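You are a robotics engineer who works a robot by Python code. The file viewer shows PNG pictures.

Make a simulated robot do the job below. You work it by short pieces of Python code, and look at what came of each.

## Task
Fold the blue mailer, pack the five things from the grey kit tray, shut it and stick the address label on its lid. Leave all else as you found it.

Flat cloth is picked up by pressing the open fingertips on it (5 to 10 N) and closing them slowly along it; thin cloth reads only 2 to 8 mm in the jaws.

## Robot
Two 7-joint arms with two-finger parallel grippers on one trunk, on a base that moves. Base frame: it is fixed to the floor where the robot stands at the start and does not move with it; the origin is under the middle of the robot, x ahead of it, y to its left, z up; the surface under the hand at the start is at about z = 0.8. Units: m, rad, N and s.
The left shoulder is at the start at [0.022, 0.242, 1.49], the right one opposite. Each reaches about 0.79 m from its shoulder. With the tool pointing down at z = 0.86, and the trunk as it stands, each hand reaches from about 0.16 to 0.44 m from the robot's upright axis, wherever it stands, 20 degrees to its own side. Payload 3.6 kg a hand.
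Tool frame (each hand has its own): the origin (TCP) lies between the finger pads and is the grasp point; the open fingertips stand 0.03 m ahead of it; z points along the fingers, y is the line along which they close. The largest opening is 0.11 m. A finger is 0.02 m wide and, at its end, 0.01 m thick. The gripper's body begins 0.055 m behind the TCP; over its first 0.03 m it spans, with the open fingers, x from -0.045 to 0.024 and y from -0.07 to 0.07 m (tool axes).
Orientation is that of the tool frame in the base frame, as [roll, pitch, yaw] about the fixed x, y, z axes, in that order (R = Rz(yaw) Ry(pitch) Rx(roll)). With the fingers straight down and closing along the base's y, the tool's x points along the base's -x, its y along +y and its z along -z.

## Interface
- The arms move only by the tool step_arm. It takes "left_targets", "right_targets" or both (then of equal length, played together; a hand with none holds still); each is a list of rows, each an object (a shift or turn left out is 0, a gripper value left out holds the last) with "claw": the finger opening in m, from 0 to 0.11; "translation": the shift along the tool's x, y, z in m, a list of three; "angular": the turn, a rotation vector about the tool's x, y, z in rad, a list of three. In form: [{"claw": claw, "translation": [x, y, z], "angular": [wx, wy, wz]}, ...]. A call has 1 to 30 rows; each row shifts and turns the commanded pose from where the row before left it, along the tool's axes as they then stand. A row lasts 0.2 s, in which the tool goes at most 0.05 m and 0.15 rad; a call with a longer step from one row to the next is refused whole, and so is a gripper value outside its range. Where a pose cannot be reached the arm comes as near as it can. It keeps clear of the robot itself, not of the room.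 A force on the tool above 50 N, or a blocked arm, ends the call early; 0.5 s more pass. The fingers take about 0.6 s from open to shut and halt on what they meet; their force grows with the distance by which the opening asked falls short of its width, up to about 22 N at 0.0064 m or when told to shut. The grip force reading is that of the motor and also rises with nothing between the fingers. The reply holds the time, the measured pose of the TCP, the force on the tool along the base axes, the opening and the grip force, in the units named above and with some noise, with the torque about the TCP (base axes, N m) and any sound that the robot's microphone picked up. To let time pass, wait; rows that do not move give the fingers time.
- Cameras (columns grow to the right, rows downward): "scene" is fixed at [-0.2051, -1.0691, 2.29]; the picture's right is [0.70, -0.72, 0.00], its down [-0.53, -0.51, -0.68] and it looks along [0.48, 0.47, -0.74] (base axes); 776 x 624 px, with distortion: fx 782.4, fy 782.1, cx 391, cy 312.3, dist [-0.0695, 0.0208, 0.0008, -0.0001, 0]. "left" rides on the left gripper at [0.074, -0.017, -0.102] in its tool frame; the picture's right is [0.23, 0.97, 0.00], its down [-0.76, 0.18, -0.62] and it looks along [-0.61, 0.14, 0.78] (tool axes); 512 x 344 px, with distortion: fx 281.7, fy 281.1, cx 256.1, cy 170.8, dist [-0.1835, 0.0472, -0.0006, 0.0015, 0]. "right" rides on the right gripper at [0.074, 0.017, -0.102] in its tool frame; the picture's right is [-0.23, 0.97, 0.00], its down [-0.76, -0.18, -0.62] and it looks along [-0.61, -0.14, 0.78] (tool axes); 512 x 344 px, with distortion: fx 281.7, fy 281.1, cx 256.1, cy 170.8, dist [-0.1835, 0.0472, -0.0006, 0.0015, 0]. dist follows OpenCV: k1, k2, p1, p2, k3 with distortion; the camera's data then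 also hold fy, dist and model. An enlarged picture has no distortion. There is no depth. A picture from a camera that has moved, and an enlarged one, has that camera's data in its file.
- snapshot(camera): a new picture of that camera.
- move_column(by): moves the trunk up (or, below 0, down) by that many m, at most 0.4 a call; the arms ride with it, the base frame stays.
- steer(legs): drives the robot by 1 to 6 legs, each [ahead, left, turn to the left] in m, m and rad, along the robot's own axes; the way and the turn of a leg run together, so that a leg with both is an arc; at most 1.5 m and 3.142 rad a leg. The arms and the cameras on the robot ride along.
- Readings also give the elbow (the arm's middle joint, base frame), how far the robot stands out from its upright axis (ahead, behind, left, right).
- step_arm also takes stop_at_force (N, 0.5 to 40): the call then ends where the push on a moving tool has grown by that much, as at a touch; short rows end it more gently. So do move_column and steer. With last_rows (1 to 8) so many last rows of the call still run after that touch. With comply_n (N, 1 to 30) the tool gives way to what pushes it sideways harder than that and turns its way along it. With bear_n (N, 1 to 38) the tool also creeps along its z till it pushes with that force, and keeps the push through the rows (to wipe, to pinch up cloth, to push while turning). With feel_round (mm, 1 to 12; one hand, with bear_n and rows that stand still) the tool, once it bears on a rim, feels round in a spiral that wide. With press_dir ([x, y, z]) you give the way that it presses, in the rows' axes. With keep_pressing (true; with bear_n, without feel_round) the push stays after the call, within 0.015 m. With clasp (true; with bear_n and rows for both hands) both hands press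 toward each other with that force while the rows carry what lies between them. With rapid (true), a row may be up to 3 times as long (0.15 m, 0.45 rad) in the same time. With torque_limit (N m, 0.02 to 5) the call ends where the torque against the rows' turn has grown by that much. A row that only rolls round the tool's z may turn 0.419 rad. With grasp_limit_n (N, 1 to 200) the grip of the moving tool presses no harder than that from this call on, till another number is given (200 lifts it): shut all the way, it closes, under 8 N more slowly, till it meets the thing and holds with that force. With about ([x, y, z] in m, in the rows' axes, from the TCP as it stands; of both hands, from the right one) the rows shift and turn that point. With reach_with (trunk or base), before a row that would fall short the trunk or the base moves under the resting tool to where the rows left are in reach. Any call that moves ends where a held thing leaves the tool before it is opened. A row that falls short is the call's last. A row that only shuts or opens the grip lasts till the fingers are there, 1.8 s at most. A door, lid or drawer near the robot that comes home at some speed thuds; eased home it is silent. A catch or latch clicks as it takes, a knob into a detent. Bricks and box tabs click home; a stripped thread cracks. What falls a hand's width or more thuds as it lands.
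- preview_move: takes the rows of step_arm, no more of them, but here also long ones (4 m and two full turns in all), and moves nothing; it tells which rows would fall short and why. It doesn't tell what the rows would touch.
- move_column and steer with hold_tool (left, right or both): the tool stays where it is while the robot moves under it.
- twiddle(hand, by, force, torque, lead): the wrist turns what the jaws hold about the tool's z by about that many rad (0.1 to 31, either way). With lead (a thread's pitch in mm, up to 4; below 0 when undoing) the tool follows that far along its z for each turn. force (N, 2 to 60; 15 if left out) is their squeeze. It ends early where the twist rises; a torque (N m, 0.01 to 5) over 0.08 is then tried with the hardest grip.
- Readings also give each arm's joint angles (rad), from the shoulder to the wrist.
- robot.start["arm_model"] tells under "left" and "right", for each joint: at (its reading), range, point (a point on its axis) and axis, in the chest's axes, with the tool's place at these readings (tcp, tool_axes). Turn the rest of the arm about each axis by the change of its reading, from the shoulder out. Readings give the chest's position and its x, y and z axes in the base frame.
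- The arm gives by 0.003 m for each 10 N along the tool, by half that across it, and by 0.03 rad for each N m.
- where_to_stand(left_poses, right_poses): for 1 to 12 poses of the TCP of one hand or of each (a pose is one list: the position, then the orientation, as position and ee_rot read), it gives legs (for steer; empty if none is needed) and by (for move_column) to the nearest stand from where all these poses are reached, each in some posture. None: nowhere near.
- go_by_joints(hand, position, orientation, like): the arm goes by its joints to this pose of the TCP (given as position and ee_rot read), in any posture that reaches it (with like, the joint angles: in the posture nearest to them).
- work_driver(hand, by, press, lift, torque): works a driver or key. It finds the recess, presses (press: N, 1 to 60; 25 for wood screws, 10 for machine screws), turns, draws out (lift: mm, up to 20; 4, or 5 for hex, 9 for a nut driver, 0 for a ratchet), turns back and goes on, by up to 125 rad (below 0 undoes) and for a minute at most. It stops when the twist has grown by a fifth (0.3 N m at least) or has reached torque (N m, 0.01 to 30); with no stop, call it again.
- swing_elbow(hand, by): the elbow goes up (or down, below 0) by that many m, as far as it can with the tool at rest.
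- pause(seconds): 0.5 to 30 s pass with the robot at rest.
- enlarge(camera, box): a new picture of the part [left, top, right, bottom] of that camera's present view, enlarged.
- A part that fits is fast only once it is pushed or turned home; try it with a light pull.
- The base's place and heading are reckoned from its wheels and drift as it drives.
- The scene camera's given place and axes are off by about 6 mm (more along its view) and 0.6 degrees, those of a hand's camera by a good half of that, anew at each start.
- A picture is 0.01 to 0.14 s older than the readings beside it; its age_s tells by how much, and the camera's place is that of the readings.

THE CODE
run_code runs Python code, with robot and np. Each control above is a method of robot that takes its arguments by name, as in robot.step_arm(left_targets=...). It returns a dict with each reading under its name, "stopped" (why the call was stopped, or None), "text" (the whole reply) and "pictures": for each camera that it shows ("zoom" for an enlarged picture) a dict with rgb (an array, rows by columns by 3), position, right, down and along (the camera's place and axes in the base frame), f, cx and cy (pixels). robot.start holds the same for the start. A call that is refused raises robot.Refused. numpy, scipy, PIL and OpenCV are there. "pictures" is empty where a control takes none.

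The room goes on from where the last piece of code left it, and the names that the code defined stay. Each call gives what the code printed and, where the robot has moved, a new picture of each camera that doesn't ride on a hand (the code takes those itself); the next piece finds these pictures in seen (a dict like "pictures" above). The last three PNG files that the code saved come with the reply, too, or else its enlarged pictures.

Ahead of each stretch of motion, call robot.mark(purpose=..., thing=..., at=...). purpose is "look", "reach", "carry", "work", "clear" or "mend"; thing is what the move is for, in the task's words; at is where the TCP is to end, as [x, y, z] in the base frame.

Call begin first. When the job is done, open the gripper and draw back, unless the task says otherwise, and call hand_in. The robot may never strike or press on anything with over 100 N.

Request:
begin()

```text
The code runs in /workdir/runs/start0.
time_s: 0.0
left_position: [0.3414, 0.069, 1.0102]
left_ee_rot: [3.141, 0.0, -3.141]
left_wrist_force: [0.0, 0.2, 0.0]
left_torque: [0.01, 0.0, 0.01]
left_finger_gap: 0.1099
left_grasp_force: 0.0
left_joint angles: [0.133, -0.066, -0.492, 1.581, 0.742, -2.138, 1.236]
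left_elbow: [0.0897, 0.2047, 1.1837]
right_position: [0.3689, -0.2392, 0.9856]
right_ee_rot: [-3.142, 0.0, -3.138]
right_wrist_force: [0.4, -0.5, 0.6]
right_torque: [-0.01, -0.02, -0.03]
right_finger_gap: 0.1099
right_grasp_force: 0.1
right_joint angles: [0.503, 0.672, -1.063, 1.562, 1.244, -1.569, 1.239]
right_elbow: [0.1608, -0.4129, 1.2666]
trunk travel left (down, up): [-0.603, 0.16]
robot x, y, heading: [-0.0007, 0.0014, 0.002]
stands out: [0.423, 0.27, 0.3, 0.494]
chest position: [0.0029, -0.0001, 1.489]
chest axes: [[1.0, 0.0, -0.007], [0.0, 1.0, 0.0001], [0.007, -0.0001, 1.0]]
at 0 s; pictures: scene
```

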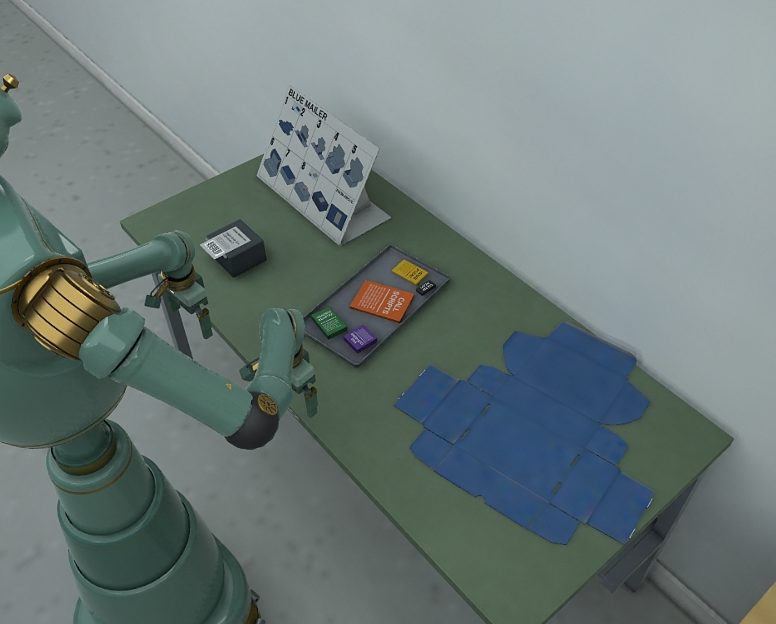

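```python
import numpy as np, cv2, os
from PIL import Image
print(robot.start.keys())
print({k:v for k,v in robot.start['pictures']['scene'].items() if k!='rgb'})
print(robot.start['arm_model'])
r=robot.enlarge(camera='scene',box=[250,80,390,250]); Image.fromarray(r['pictures']['zoom']['rgb']).save('a.png'); print(r['text'], r['pictures']['zoom']['rgb'].shape)
r=robot.enlarge(camera='scene',box=[380,310,670,560]); Image.fromarray(r['pictures']['zoom']['rgb']).save('b.png')
r=robot.enlarge(camera='scene',box=[295,235,460,375]); Image.fromarray(r['pictures']['zoom']['rgb']).save('c.png')
```

```text
dict_keys(['stopped', 'text', 'time_s', 'left_position', 'left_ee_rot', 'left_wrist_force', 'left_torque', 'left_finger_gap', 'left_grasp_force', 'left_joint angles', 'left_elbow', 'right_position', 'right_ee_rot', 'right_wrist_force', 'right_torque', 'right_finger_gap', 'right_grasp_force', 'right_joint angles', 'right_elbow', 'trunk travel left (down, up)', 'robot x, y, heading', 'stands out', 'chest position', 'chest axes', 'pictures', 'arm_model'])
{'position': array([-0.2051, -1.0691,  2.29  ]), 'right': array([ 0.6973, -0.7168,  0.    ]), 'down': array([-0.5289, -0.5145, -0.675 ]), 'along': array([ 0.4838,  0.4707, -0.7378]), 'f': 782.4, 'cx': 391.0, 'cy': 312.3, 'fy': 782.1, 'dist': array([-0.0695,  0.0208,  0.0008, -0.0001,  0.    ]), 'model': 'radial', 'age_s': 0.077}
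{'left': {'at': [0.13247, -0.0658, -0.49271, 1.58144, 0.74107, -2.13785, 1.23639], 'range': [[-1.15192, 2.96706], [-0.40143, 2.56563], [-2.56563, 2.56563], [0.03491, 2.51327], [-2.86234, 2.86234], [-2.86234, 2.86234], [-3.00197, 3.00197]], 'point': [[0.0196, 0.1738, 0.0002], [0.0196, 0.2419, 0.0002], [0.0319, 0.2357, -0.0923], [0.0861, 0.2076, -0.3041], [0.1702, 0.1621, -0.3183], [0.3402, 0.0698, -0.2873], [0.3405, 0.0698, -0.3423]], 'axis': [[0.0, -1.0, 0.0001], [0.9912, 0.0, 0.1324], [-0.1321, 0.0658, 0.989], [-0.4766, -0.8791, -0.0052], [-0.8677, 0.4713, -0.1581], [-0.8211, -0.2845, 0.4948], [-0.0065, -0.0003, 1.0]], 'slides': [False, False, False, False, False, False, False], 'tcp': [0.3414, 0.0698, -0.4773], 'tool_axes': [[-1.0, -0.0002, -0.0064], [-0.0002, 1.0, 0.0003], [0.0065, 0.0003, -1.0]]}, 'right': {'at': [0.50335, 0.67248, -1.06256, 1.56294, 1.24459, -1.56835, 1.23849], 'range': [[-1.15192, 2.96706], [-0.40143, 2.56563], [-2.56563, 2.56563], [0.03491, 2.51327], [-2.86234, 2.86234], [-2.86234, 2.86234], [-3.00197, 3.00197]], 'point': [[0.0196, -0.1735, 0.0003], [0.0196, -0.2415, 0.0003], [0.0549, -0.2999, -0.0638], [0.1574, -0.416, -0.2205], [0.232, -0.3718, -0.2632], [0.3675, -0.2389, -0.3117], [0.368, -0.239, -0.3666]], 'axis': [[0.0, -1.0, 0.0001], [-0.8758, -0.0001, -0.4826], [0.3775, -0.623, -0.6851], [0.6188, -0.3806, 0.6872], [0.6918, 0.6784, -0.2473], [0.8229, -0.2818, -0.4933], [0.0079, -0.0012, -1.0]], 'slides': [False, False, False, False, False, False, False], 'tcp': [0.369, -0.2392, -0.5016], 'tool_axes': [[-1.0, -0.0016, -0.0079], [-0.0016, 1.0, -0.0012], [0.0079, -0.0012, -1.0]]}}
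3.65 times; it has an f, cx and cy of its own (628, 776, 3)
at 0 s; pictures: a.png, b.png, c.png
```

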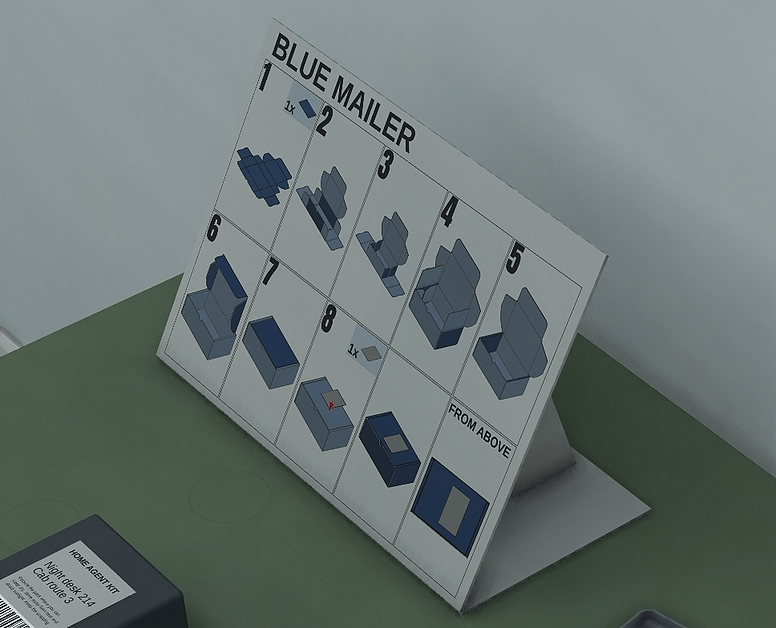

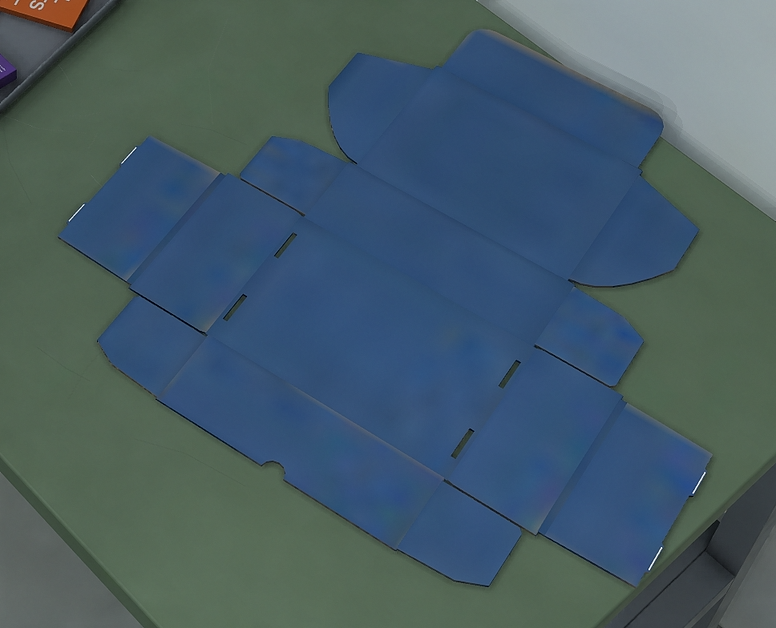

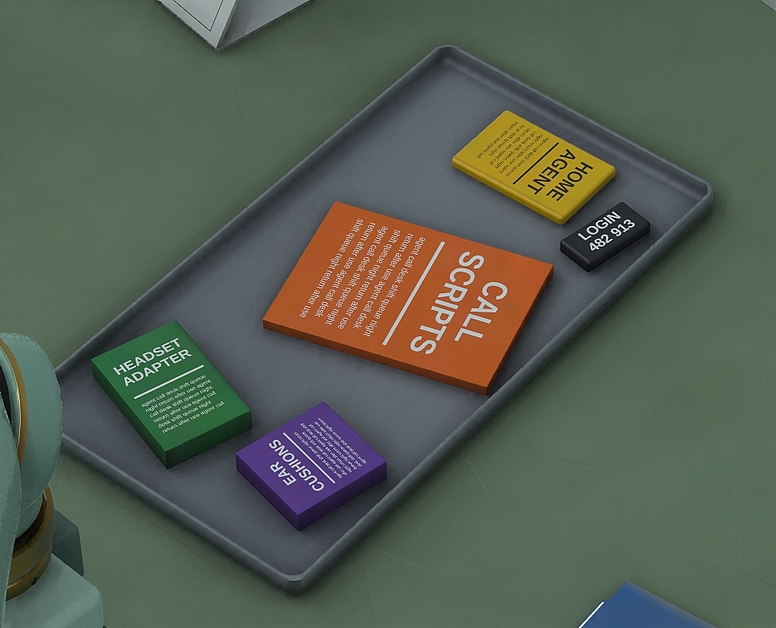

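```python
def zoom(box,name,cam='scene'):
    r=robot.enlarge(camera=cam,box=box); p=r['pictures']['zoom']; Image.fromarray(p['rgb']).save(name); return p
za=zoom([265,95,335,175],'a.png')
zb=zoom([305,135,375,230],'b.png')
zc=zoom([185,205,280,290],'c.png')
```

```text
at 0 s; pictures: a.png, b.png, c.png
```

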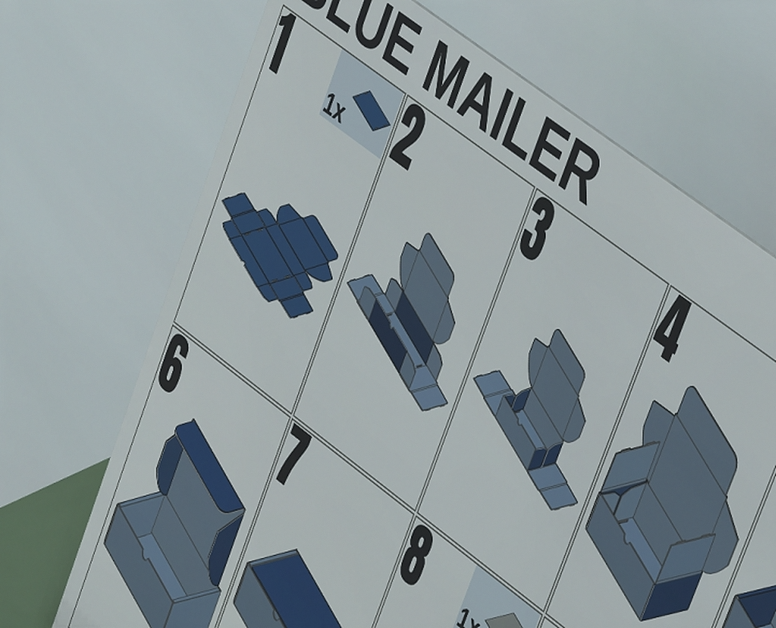

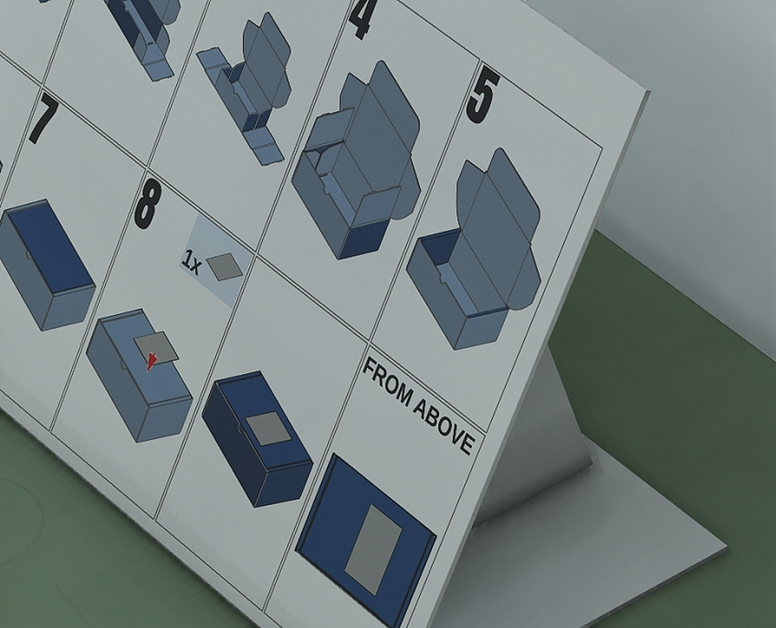

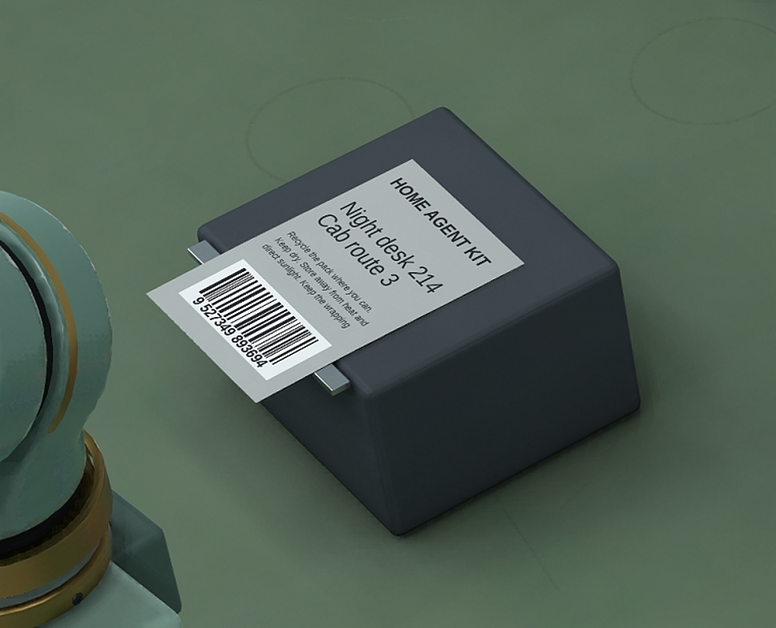

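```python
from scipy.spatial.transform import Rotation as Rot
def ray(p,u,v):
    fx=p['f']; fy=p.get('fy',fx) or fx
    d=p.get('dist',None)
    if d is not None:
        K=np.array([[fx,0,p['cx']],[0,fy,p['cy']],[0,0,1]])
        xy=cv2.undistortPointsIter(np.array([[[u,v]]],float),K,np.array(d,float),None,None,(3,100,1e-9))[0,0]
    else: xy=np.array([(u-p['cx'])/fx,(v-p['cy'])/fy])
    r=np.array(p['right'])*xy[0]+np.array(p['down'])*xy[1]+np.array(p['along'])
    return np.array(p['position']),r/np.linalg.norm(r)
def bp(p,u,v,z):
    o,r=ray(p,u,v); return o+r*(z-o[2])/r[2]
def proj(p,P):
    P=np.atleast_2d(P)-np.array(p['position'])
    x=P@np.array(p['right']);y=P@np.array(p['down']);z=P@np.array(p['along'])
    x=x/z;y=y/z
    d=p.get('dist',None); fx=p['f']; fy=p.get('fy',fx) or fx
    if d is not None:
        k1,k2,p1,p2,k3=d; r2=x*x+y*y; c=1+k1*r2+k2*r2**2+k3*r2**3
        x,y=x*c+2*p1*x*y+p2*(r2+2*x*x), y*c+p1*(r2+2*y*y)+2*p2*x*y
    return np.c_[fx*x+p['cx'],fy*y+p['cy']]
def tri(obs):
    A=np.zeros((3,3));b=np.zeros(3);L=[]
    for p,u,v in obs:
        o,r=ray(p,u,v);M=np.eye(3)-np.outer(r,r);A+=M;b+=M@o;L.append((o,M))
    X=np.linalg.solve(A,b); return X,[float(np.linalg.norm(M@(X-o))) for o,M in L]
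def snap(cam,name=None,scale=1):
    p=robot.snapshot(camera=cam)['pictures'][cam]
    if name:
        im=Image.fromarray(p['rgb'])
        if scale!=1: im=im.resize((int(im.width*scale),int(im.height*scale)),Image.LANCZOS)
        im.save(name)
    return p
np.set_printoptions(precision=4,suppress=True,linewidth=160)
L0=snap('left','a.png',2);R0=snap('right','b.png',2)
zB=zoom([380,310,670,560],'c.png')
print({k:v for k,v in zB.items() if k!='rgb'})
pts={'baseFL':(207,336),'baseFR':(444,479),'baseBL':(304,216),'baseBR':(535,346),'frontTopL':(158,399),'frontTopR':(397,549),'backTopL':(357,164),'backTopR':(571,281),'lidL':(443,68),'lidR':(640,172),'flapL':(478,29),'flapR':(663,122),
'Lwall_F':(130,286),'Lwall_B':(221,173),'Lin_F':(59,237),'Lin_B':(149,138),'Rwall_F':(538,534),'Rwall_B':(623,396),'Rin_F':(638,586),'Rin_B':(712,456),'earFL1':(98,341),'earFL2':(134,293),'earFR1':(489,586),'earFR2':(522,530),'earBL1':(241,178),'earBL2':(274,136),'earBR1':(614,386),'earBR2':(643,342)}
for k,(u,v) in pts.items(): print(k,bp(zB,u,v,0.803))
S0=robot.start['pictures']['scene']
for uv in [(121,222),(733,438),(545,622),(515,622),(258,155)]: print(uv,bp(S0,*uv,0.8))
```

```text
{'position': array([-0.2051, -1.0691,  2.29  ]), 'right': array([ 0.6973, -0.7168,  0.    ]), 'down': array([-0.5289, -0.5145, -0.675 ]), 'along': array([ 0.4838,  0.4707, -0.7378]), 'f': 1938.2, 'cx': 50.8, 'cy': 5.9, 'age_s': 0.077}
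baseFL [ 0.5794 -0.5018  0.803 ]
baseFR [ 0.6123 -0.7401  0.803 ]
baseBL [ 0.7439 -0.48    0.803 ]
baseBR [ 0.7764 -0.7194  0.803 ]
frontTopL [ 0.5006 -0.5137  0.803 ]
frontTopR [ 0.5331 -0.7507  0.803 ]
backTopL [ 0.828  -0.4774  0.803 ]
backTopR [ 0.8578 -0.7029  0.803 ]
lidL [ 0.9853 -0.4637  0.803 ]
lidR [ 1.0105 -0.679   0.803 ]
flapL [ 1.0533 -0.4579  0.803 ]
flapR [ 1.0796 -0.6612  0.803 ]
Lwall_F [ 0.5708 -0.4157  0.803 ]
Lwall_B [ 0.7279 -0.3902  0.803 ]
Lin_F [ 0.5648 -0.3307  0.803 ]
Lin_B [ 0.7114 -0.3115  0.803 ]
Rwall_F [ 0.6257 -0.8266  0.803 ]
Rwall_B [ 0.7875 -0.8044  0.803 ]
Rin_F [ 0.6442 -0.9116  0.803 ]
Rin_B [ 0.7904 -0.8918  0.803 ]
earFL1 [ 0.5072 -0.4352  0.803 ]
earFL2 [ 0.5677 -0.4235  0.803 ]
earFR1 [ 0.5593 -0.8244  0.803 ]
earFR2 [ 0.6194 -0.8149  0.803 ]
earBL1 [ 0.7367 -0.408   0.803 ]
earBL2 [ 0.7986 -0.3976  0.803 ]
earBR1 [ 0.7906 -0.7931  0.803 ]
earBR2 [ 0.8475 -0.7865  0.803 ]
(121, 222) [0.4791 0.695  0.8   ]
(733, 438) [ 1.0374 -0.9478  0.8   ]
(545, 622) [ 0.4019 -0.8894  0.8   ]
(515, 622) [ 0.3622 -0.8478  0.8   ]
(258, 155) [0.9635 0.6585 0.8   ]
at 0 s; pictures: a.png, b.png, c.png
```

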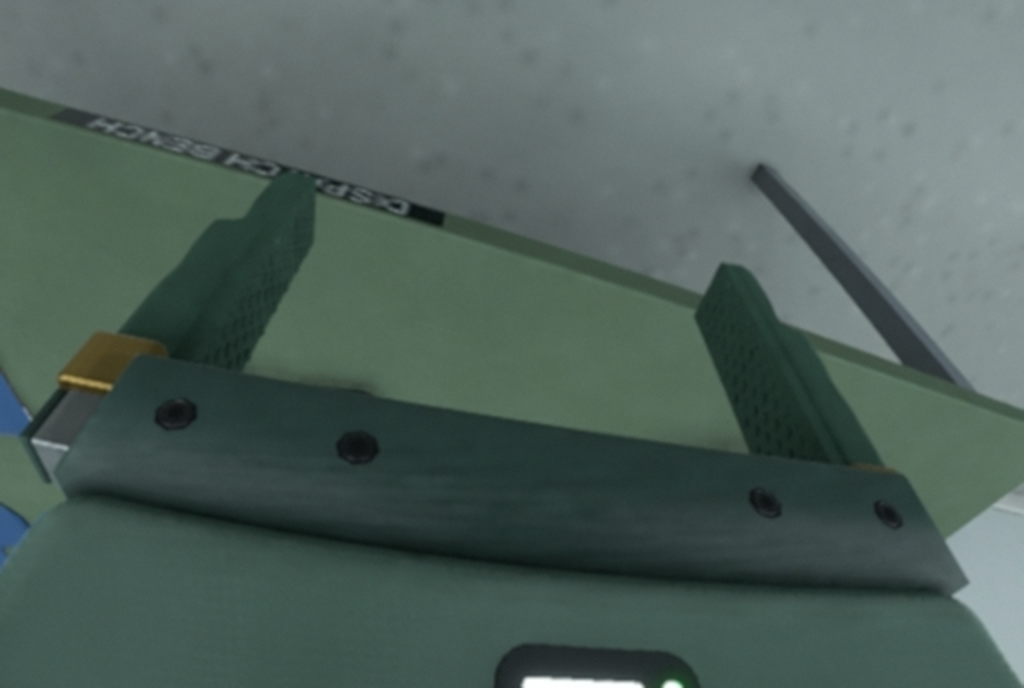

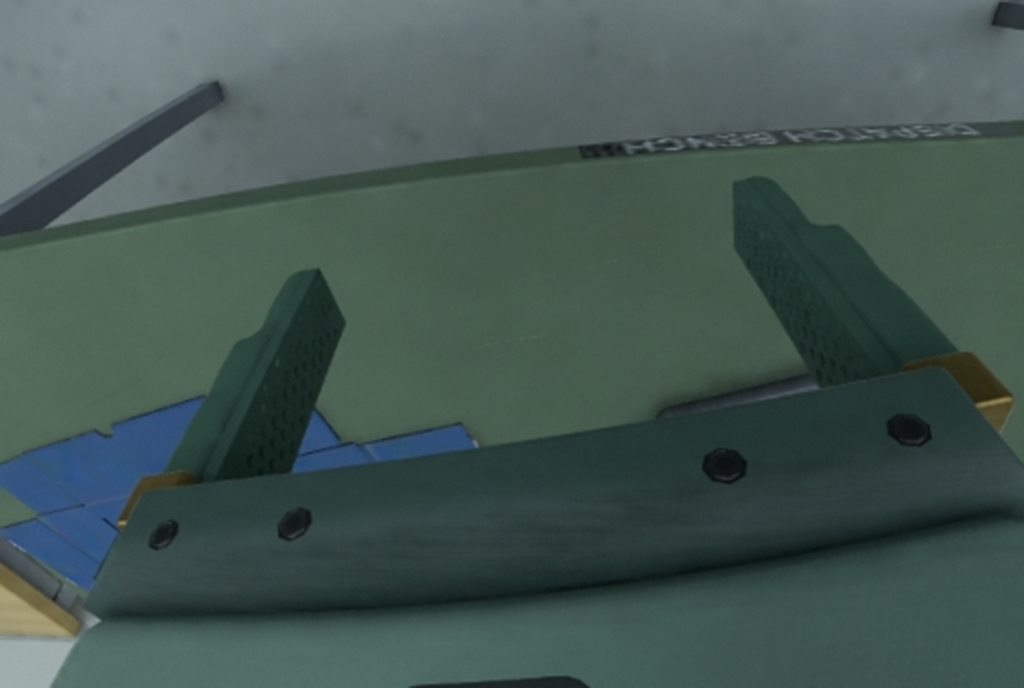

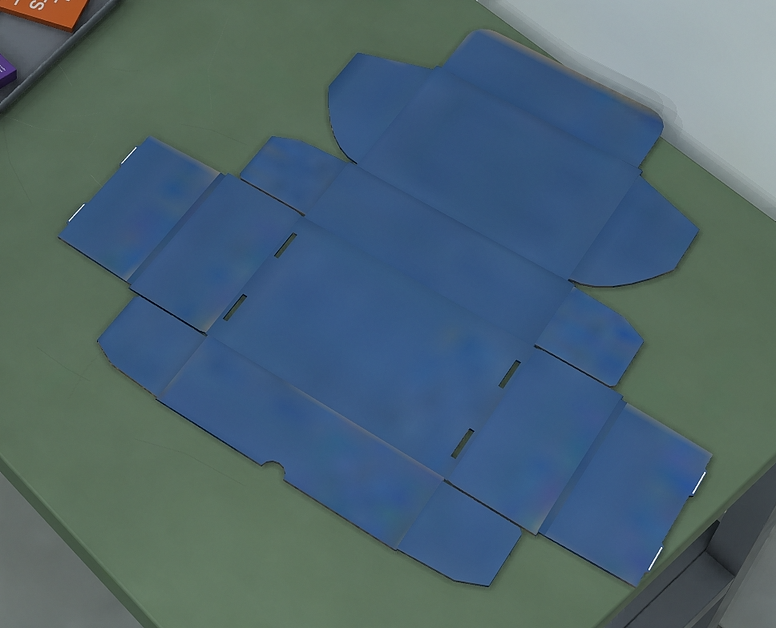

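```python
def ortho(ps,x0,x1,y0,y1,z,res=0.0005,frame=None):
    # picture: up=+x, right=-y
    xs=np.arange(x1,x0,-res); ys=np.arange(y1,y0,-res)
    X,Y=np.meshgrid(xs,ys,indexing='ij'); P=np.stack([X,Y,np.full_like(X,z)],-1).reshape(-1,3)
    if frame is not None:
        o,R=frame; P=P@R.T+o
    out=np.zeros(X.shape+(3,),np.uint8); best=np.zeros(X.shape)
    for p in ps:
        uv=proj(p,P).reshape(X.shape+(2,)).astype(np.float32)
        h,w=p['rgb'].shape[:2]
        m=np.minimum(np.minimum(uv[...,0],w-1-uv[...,0]),np.minimum(uv[...,1],h-1-uv[...,1]))
        im=cv2.remap(np.ascontiguousarray(p['rgb']),uv[...,0],uv[...,1],cv2.INTER_CUBIC)
        k=m>best; out[k]=im[k]; best[k]=m[k]
    return out
def zoomq(box,cam='scene'): return robot.enlarge(camera=cam,box=box)['pictures']['zoom']
tiles=[zoomq([x,y,x+129,y+104]) for x in (380,470,560) for y in (305,385,460)]
im=ortho(tiles,0.46,1.12,-0.96,-0.28,0.803,0.0005)
Image.fromarray(im).save('a.png')
zoom([540,305,669,409],'b.png'); zoom([540,450,669,554],'c.png')
```

```text
at 0 s; pictures: a.png, b.png, c.png
```

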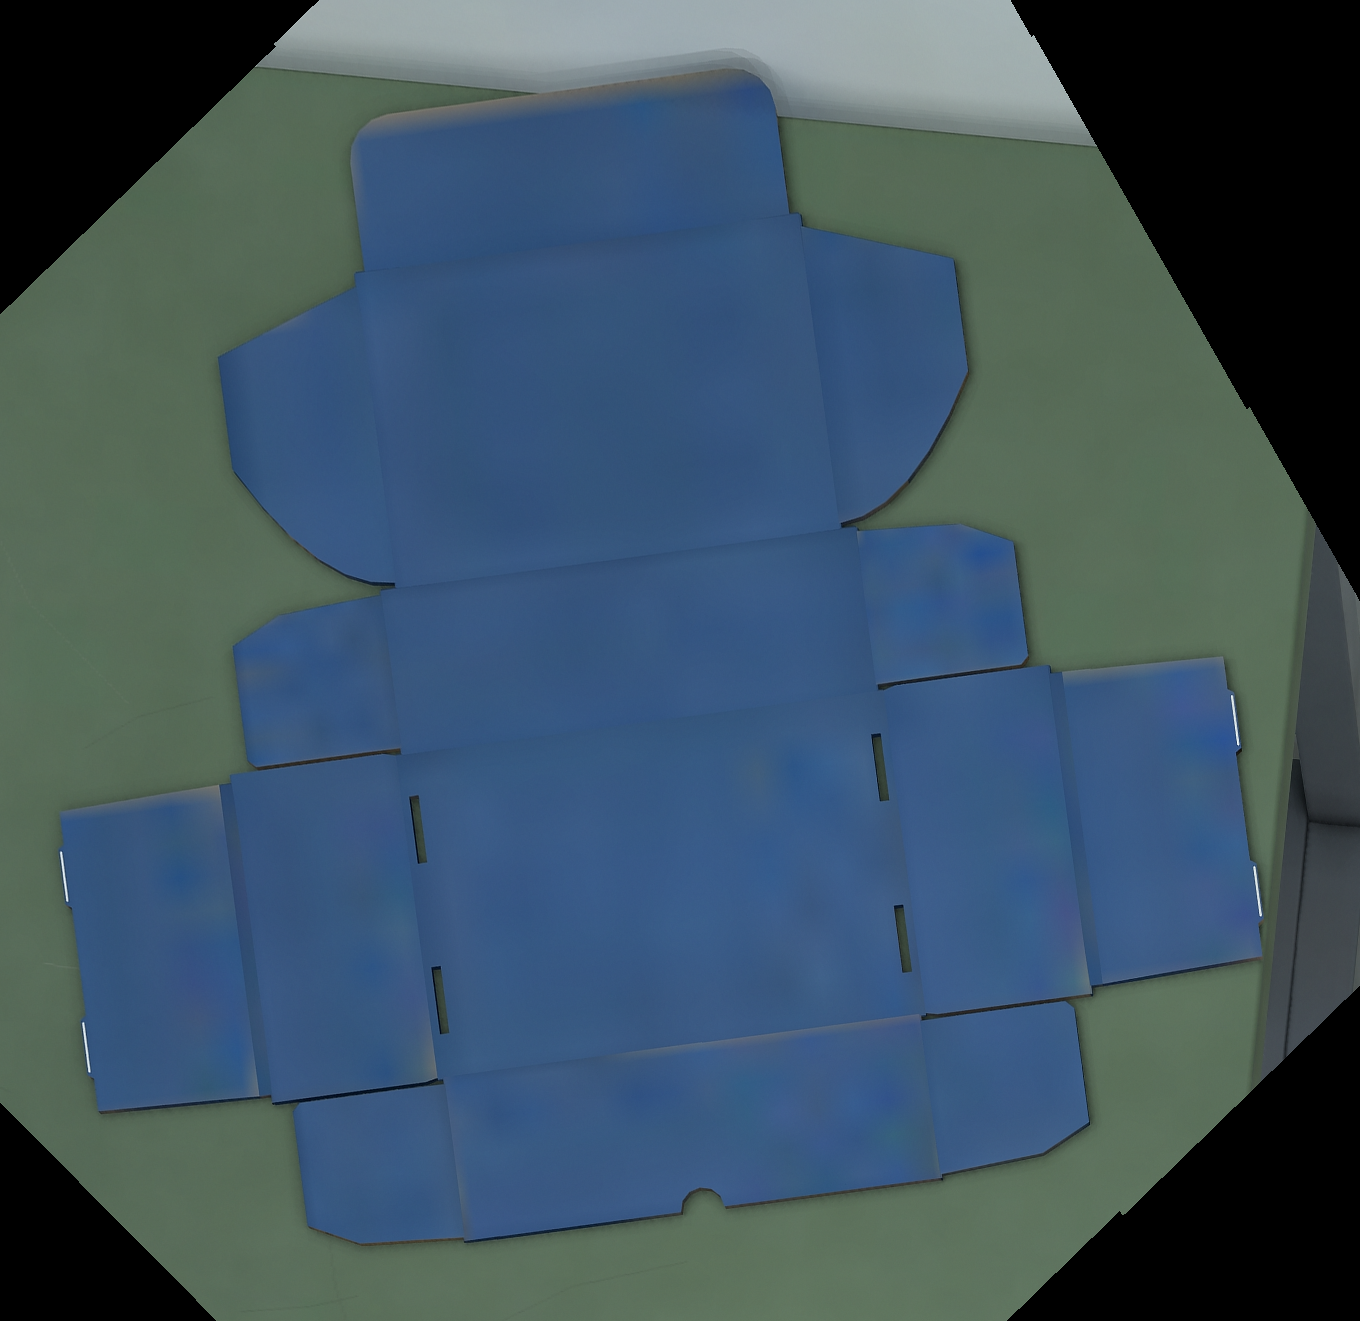

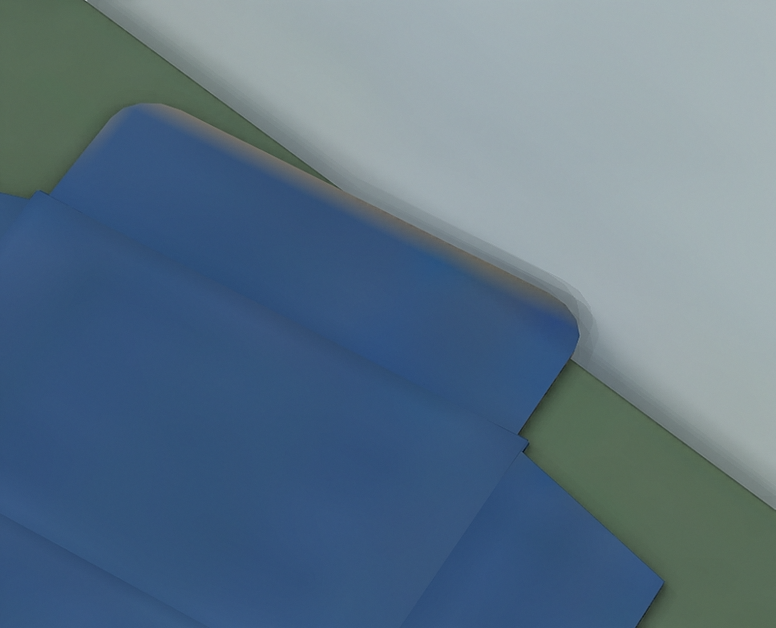

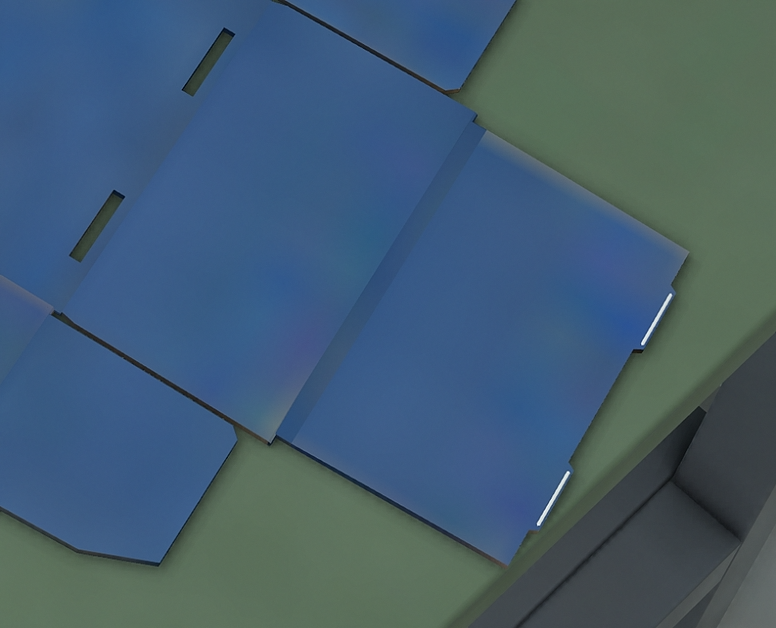

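```python
def o2w(u,v): return np.array([1.12-v*0.0005,-0.28-u*0.0005,0.803])
slots=[o2w(418,829),o2w(440,1000),o2w(880,767),o2w(903,938)]
C0=np.mean(slots,0); d=(slots[0]+slots[1]-slots[2]-slots[3]); d2=(slots[0]-slots[1]+slots[2]-slots[3])
print(C0,np.degrees(np.arctan2(-d[0],d[1])),np.degrees(np.arctan2(d2[1],d2[0])),np.linalg.norm(d)/2,np.linalg.norm(d2)/2)
th0=np.arctan2(-d[0],d[1])
def Rz(a): return Rot.from_euler('z',a).as_matrix()
def Ry(a): return Rot.from_euler('y',a).as_matrix()
def Rx(a): return Rot.from_euler('x',a).as_matrix()
def grid(im,x0,x1,y0,y1,res,step=0.02):
    im=im.copy(); ov=im.copy()
    for x in np.arange(np.ceil(x0/step)*step,x1,step):
        v=int(round((x1-x)/res)); cv2.line(ov,(0,v),(im.shape[1],v),(255,255,0),1); cv2.putText(im,'%.0f'%(x*1000),(2,v-2),0,0.4,(255,255,255),1);cv2.putText(ov,'%.0f'%(x*1000),(2,v-2),0,0.4,(255,255,255),1)
    for y in np.arange(np.ceil(y0/step)*step,y1,step):
        u=int(round((y1-y)/res)); cv2.line(ov,(u,0),(u,im.shape[0]),(255,255,0),1); cv2.putText(im,'%.0f'%(y*1000),(u+2,12),0,0.4,(255,255,255),1); cv2.putText(ov,'%.0f'%(y*1000),(u+2,12),0,0.4,(255,255,255),1)
    return cv2.addWeighted(im,0.8,ov,0.2,0)
fr=(C0,Rz(th0))
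for nm,bx in (('a.png',(-0.18,0.18,0.0,0.32)),('b.png',(-0.18,0.18,-0.32,0.0)),('c.png',(0.14,0.42,-0.2,0.2))):
    im=ortho(tiles,*bx,0,0.00025 if nm!='c.png' else 0.0003,fr); im=np.clip(im*1.5,0,255).astype(np.uint8)
    Image.fromarray(grid(im,*bx,0.00025 if nm!='c.png' else 0.0003)).save(nm)
```

```text
[ 0.6783 -0.6101  0.803 ] 7.635212489838986 7.495857639729882 0.23331858584347714 0.08623695553531563
at 0 s; pictures: a.png, b.png, c.png
```

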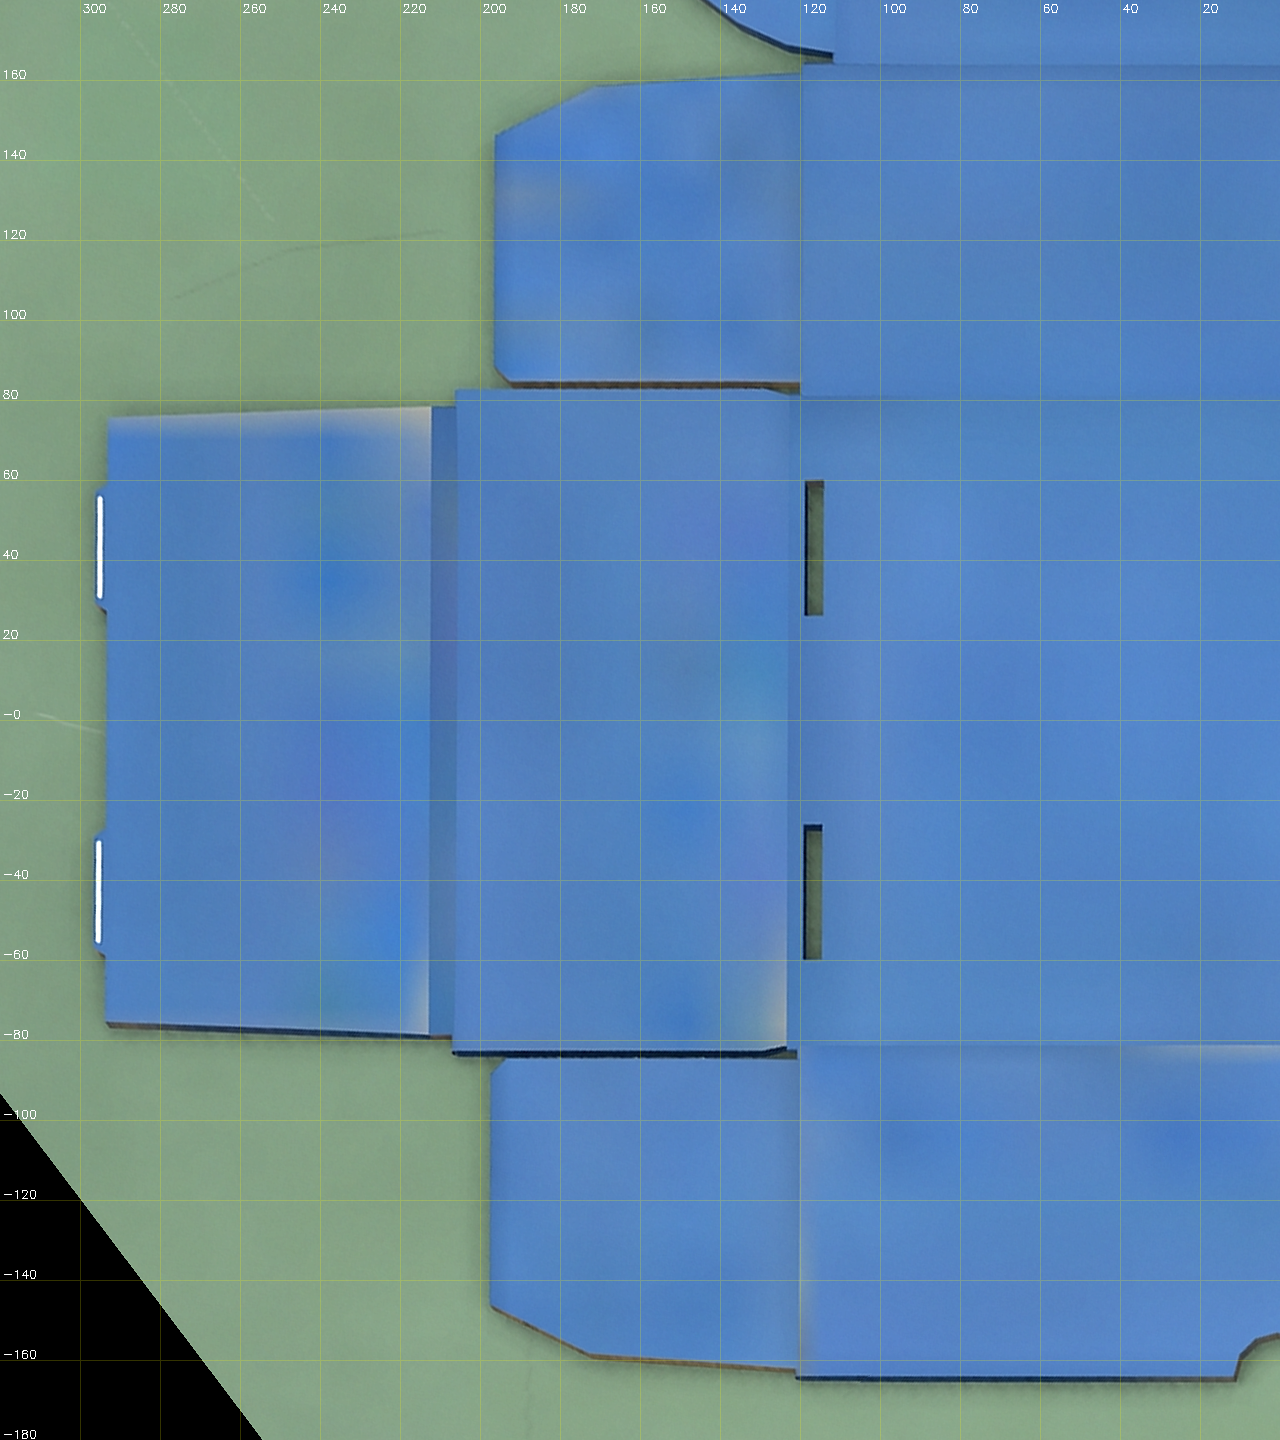

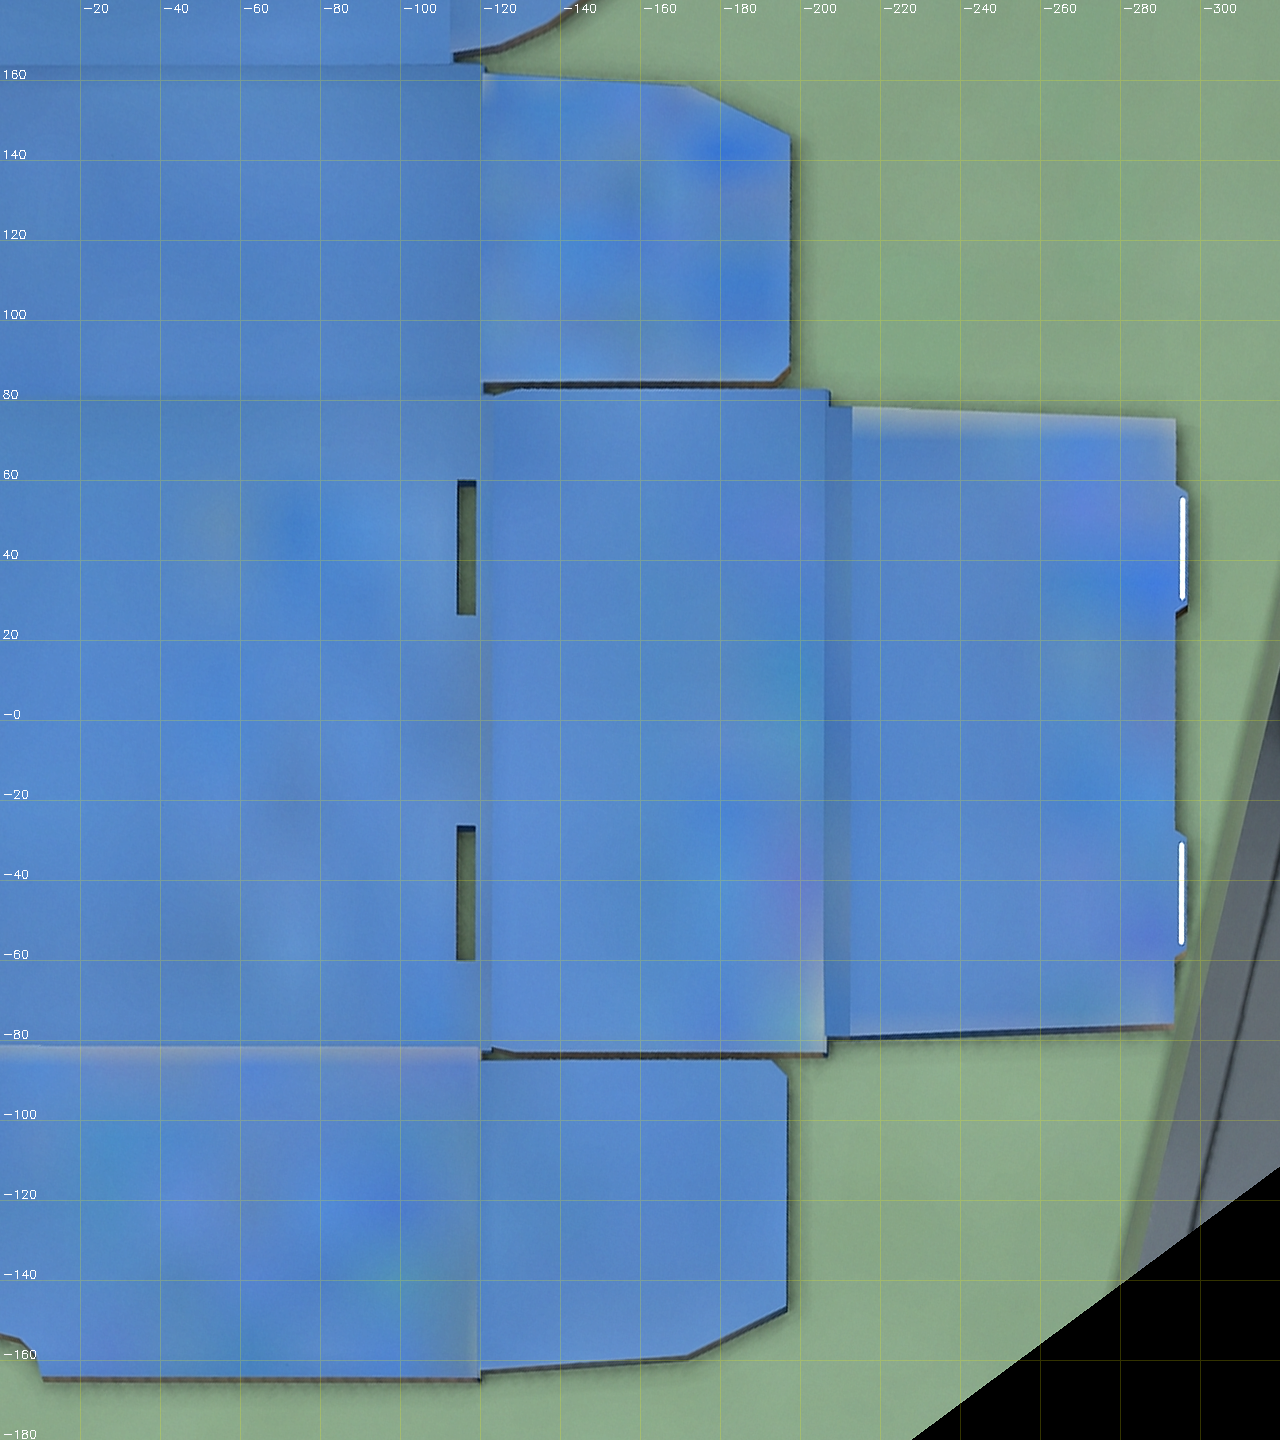

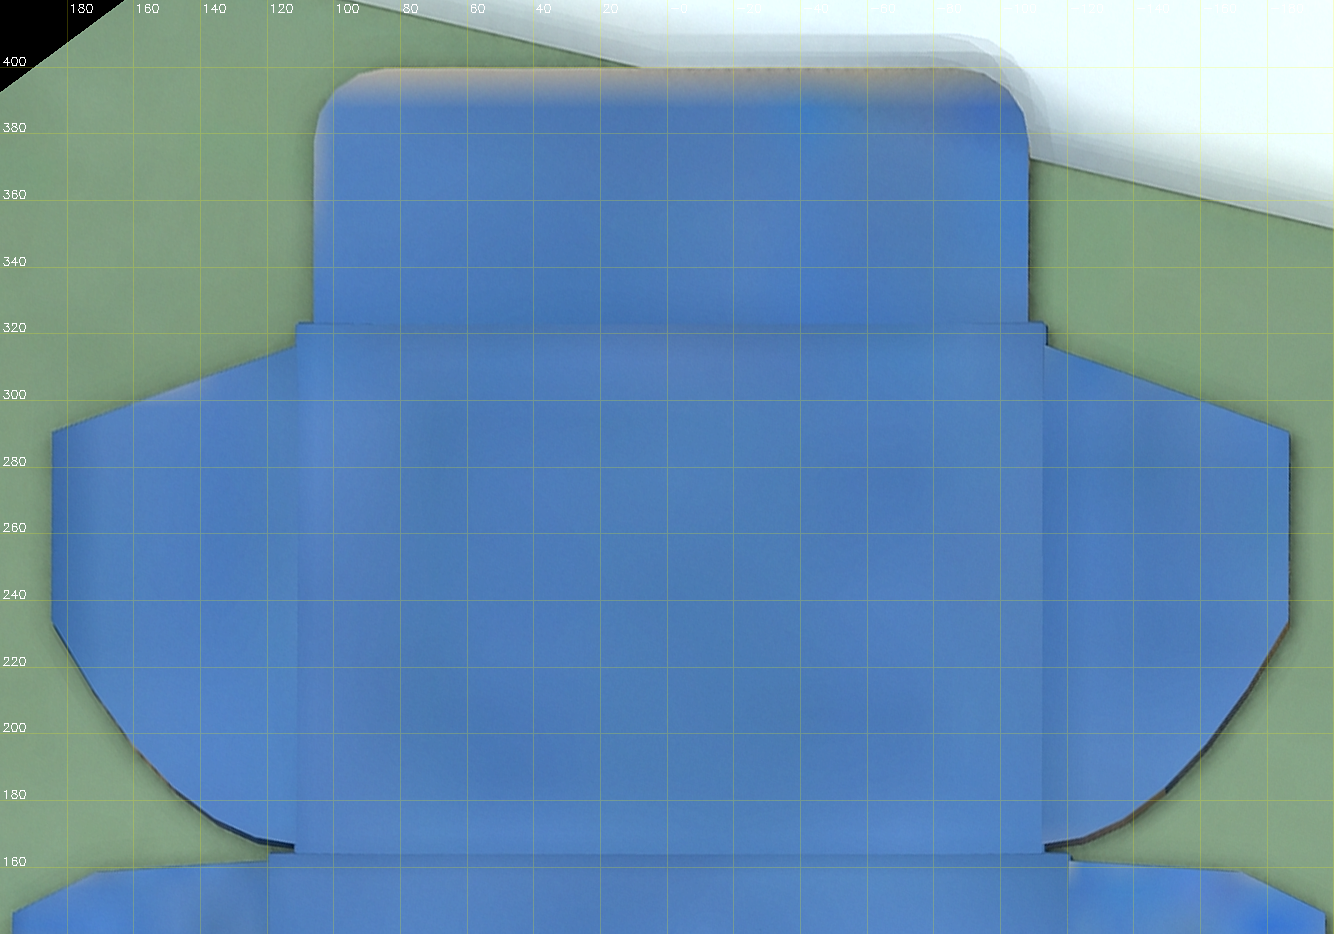

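```python
p1=zoom([110,110,210,200],'a.png','right'); p2=zoom([345,70,465,190],'b.png','right')
print({k:v for k,v in p1.items() if k!='rgb'})
big=[zoomq([x,y,x+258,y+208]) for x in (100,300,517) for y in (60,240,415)]
bx=(0.25,1.15,-1.05,0.8)
im=ortho(big,*bx,0.8,0.0012); Image.fromarray(grid(im,*bx,0.0012,0.1)).save('c.png')
```

```text
{'position': array([ 0.2951, -0.222 ,  1.0882]), 'right': array([ 0.2257,  0.9742, -0.0002]), 'down': array([ 0.7607, -0.1761,  0.6248]), 'along': array([ 0.6086, -0.1411, -0.7808]), 'f': 1015.6, 'cx': 620.4, 'cy': 233.7, 'age_s': 0.034}
at 0 s; pictures: a.png, b.png, c.png
```

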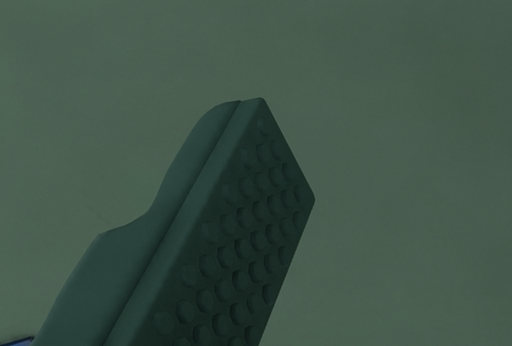

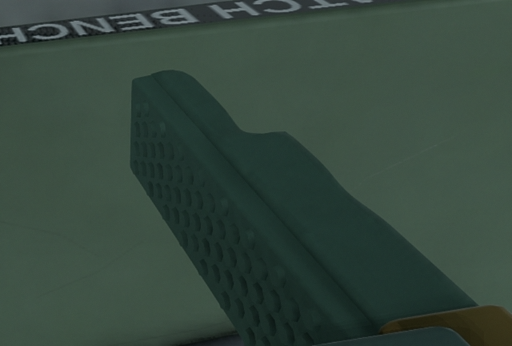

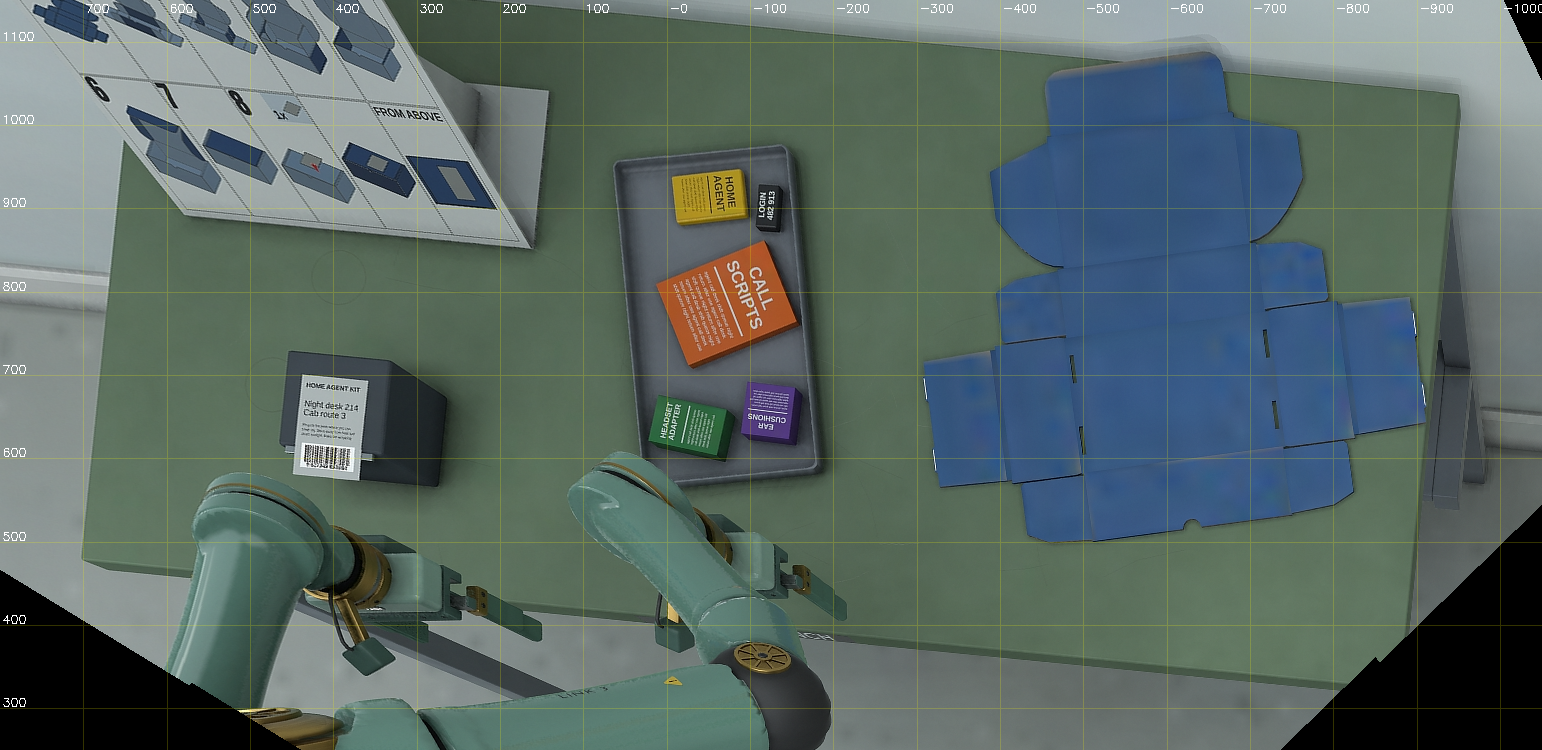

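```python
import inspect
print([m for m in dir(robot) if not m.startswith('_')])
def w2(u,v): return np.array([1.15-v*0.0012,0.8-u*0.0012])
e1=w2(84,560);e2=w2(1335,683);print(e1,e2,np.degrees(np.arctan2(-(e1-e2)[0],(e1-e2)[1])))
dn=[np.pi,0,np.pi]
for nm,kw in dict(far=dict(left_poses=[[0.92,-0.05,0.835]+dn]),farnear=dict(left_poses=[[0.92,-0.05,0.835]+dn,[0.55,-0.4,0.85]+dn]),blank=dict(left_poses=[[0.64,-0.53,0.832]+dn,[0.4,-0.5,0.832]+dn],right_poses=[[0.64,-0.7,0.832]+dn,[0.3,-0.7,0.832]+dn])).items():
    r=robot.where_to_stand(**kw); print(nm,r)
```

```text
['Refused', 'start']
[0.478  0.6992] [ 0.3304 -0.802 ] -5.615349706683145
far {'stopped': None, 'text': 'legs: [[0.3, -0.15, 0.0], [0.0, 0.0, -0.524]]\nby: -0.3', 'legs': [[0.3, -0.15, 0.0], [0.0, 0.0, -0.524]], 'by': -0.3, 'pictures': {}}
farnear {'stopped': None, 'text': 'legs: [[0.3, -0.15, 0.0], [0.0, 0.0, -0.524]]\nby: -0.3', 'legs': [[0.3, -0.15, 0.0], [0.0, 0.0, -0.524]], 'by': -0.3, 'pictures': {}}
blank {'stopped': None, 'text': 'legs: [[0.225, -0.225, 0.0], [0.0, 0.0, -0.524]]\nby: -0.4', 'legs': [[0.225, -0.225, 0.0], [0.0, 0.0, -0.524]], 'by': -0.4, 'pictures': {}}
at 0 s; pictures: scene
```

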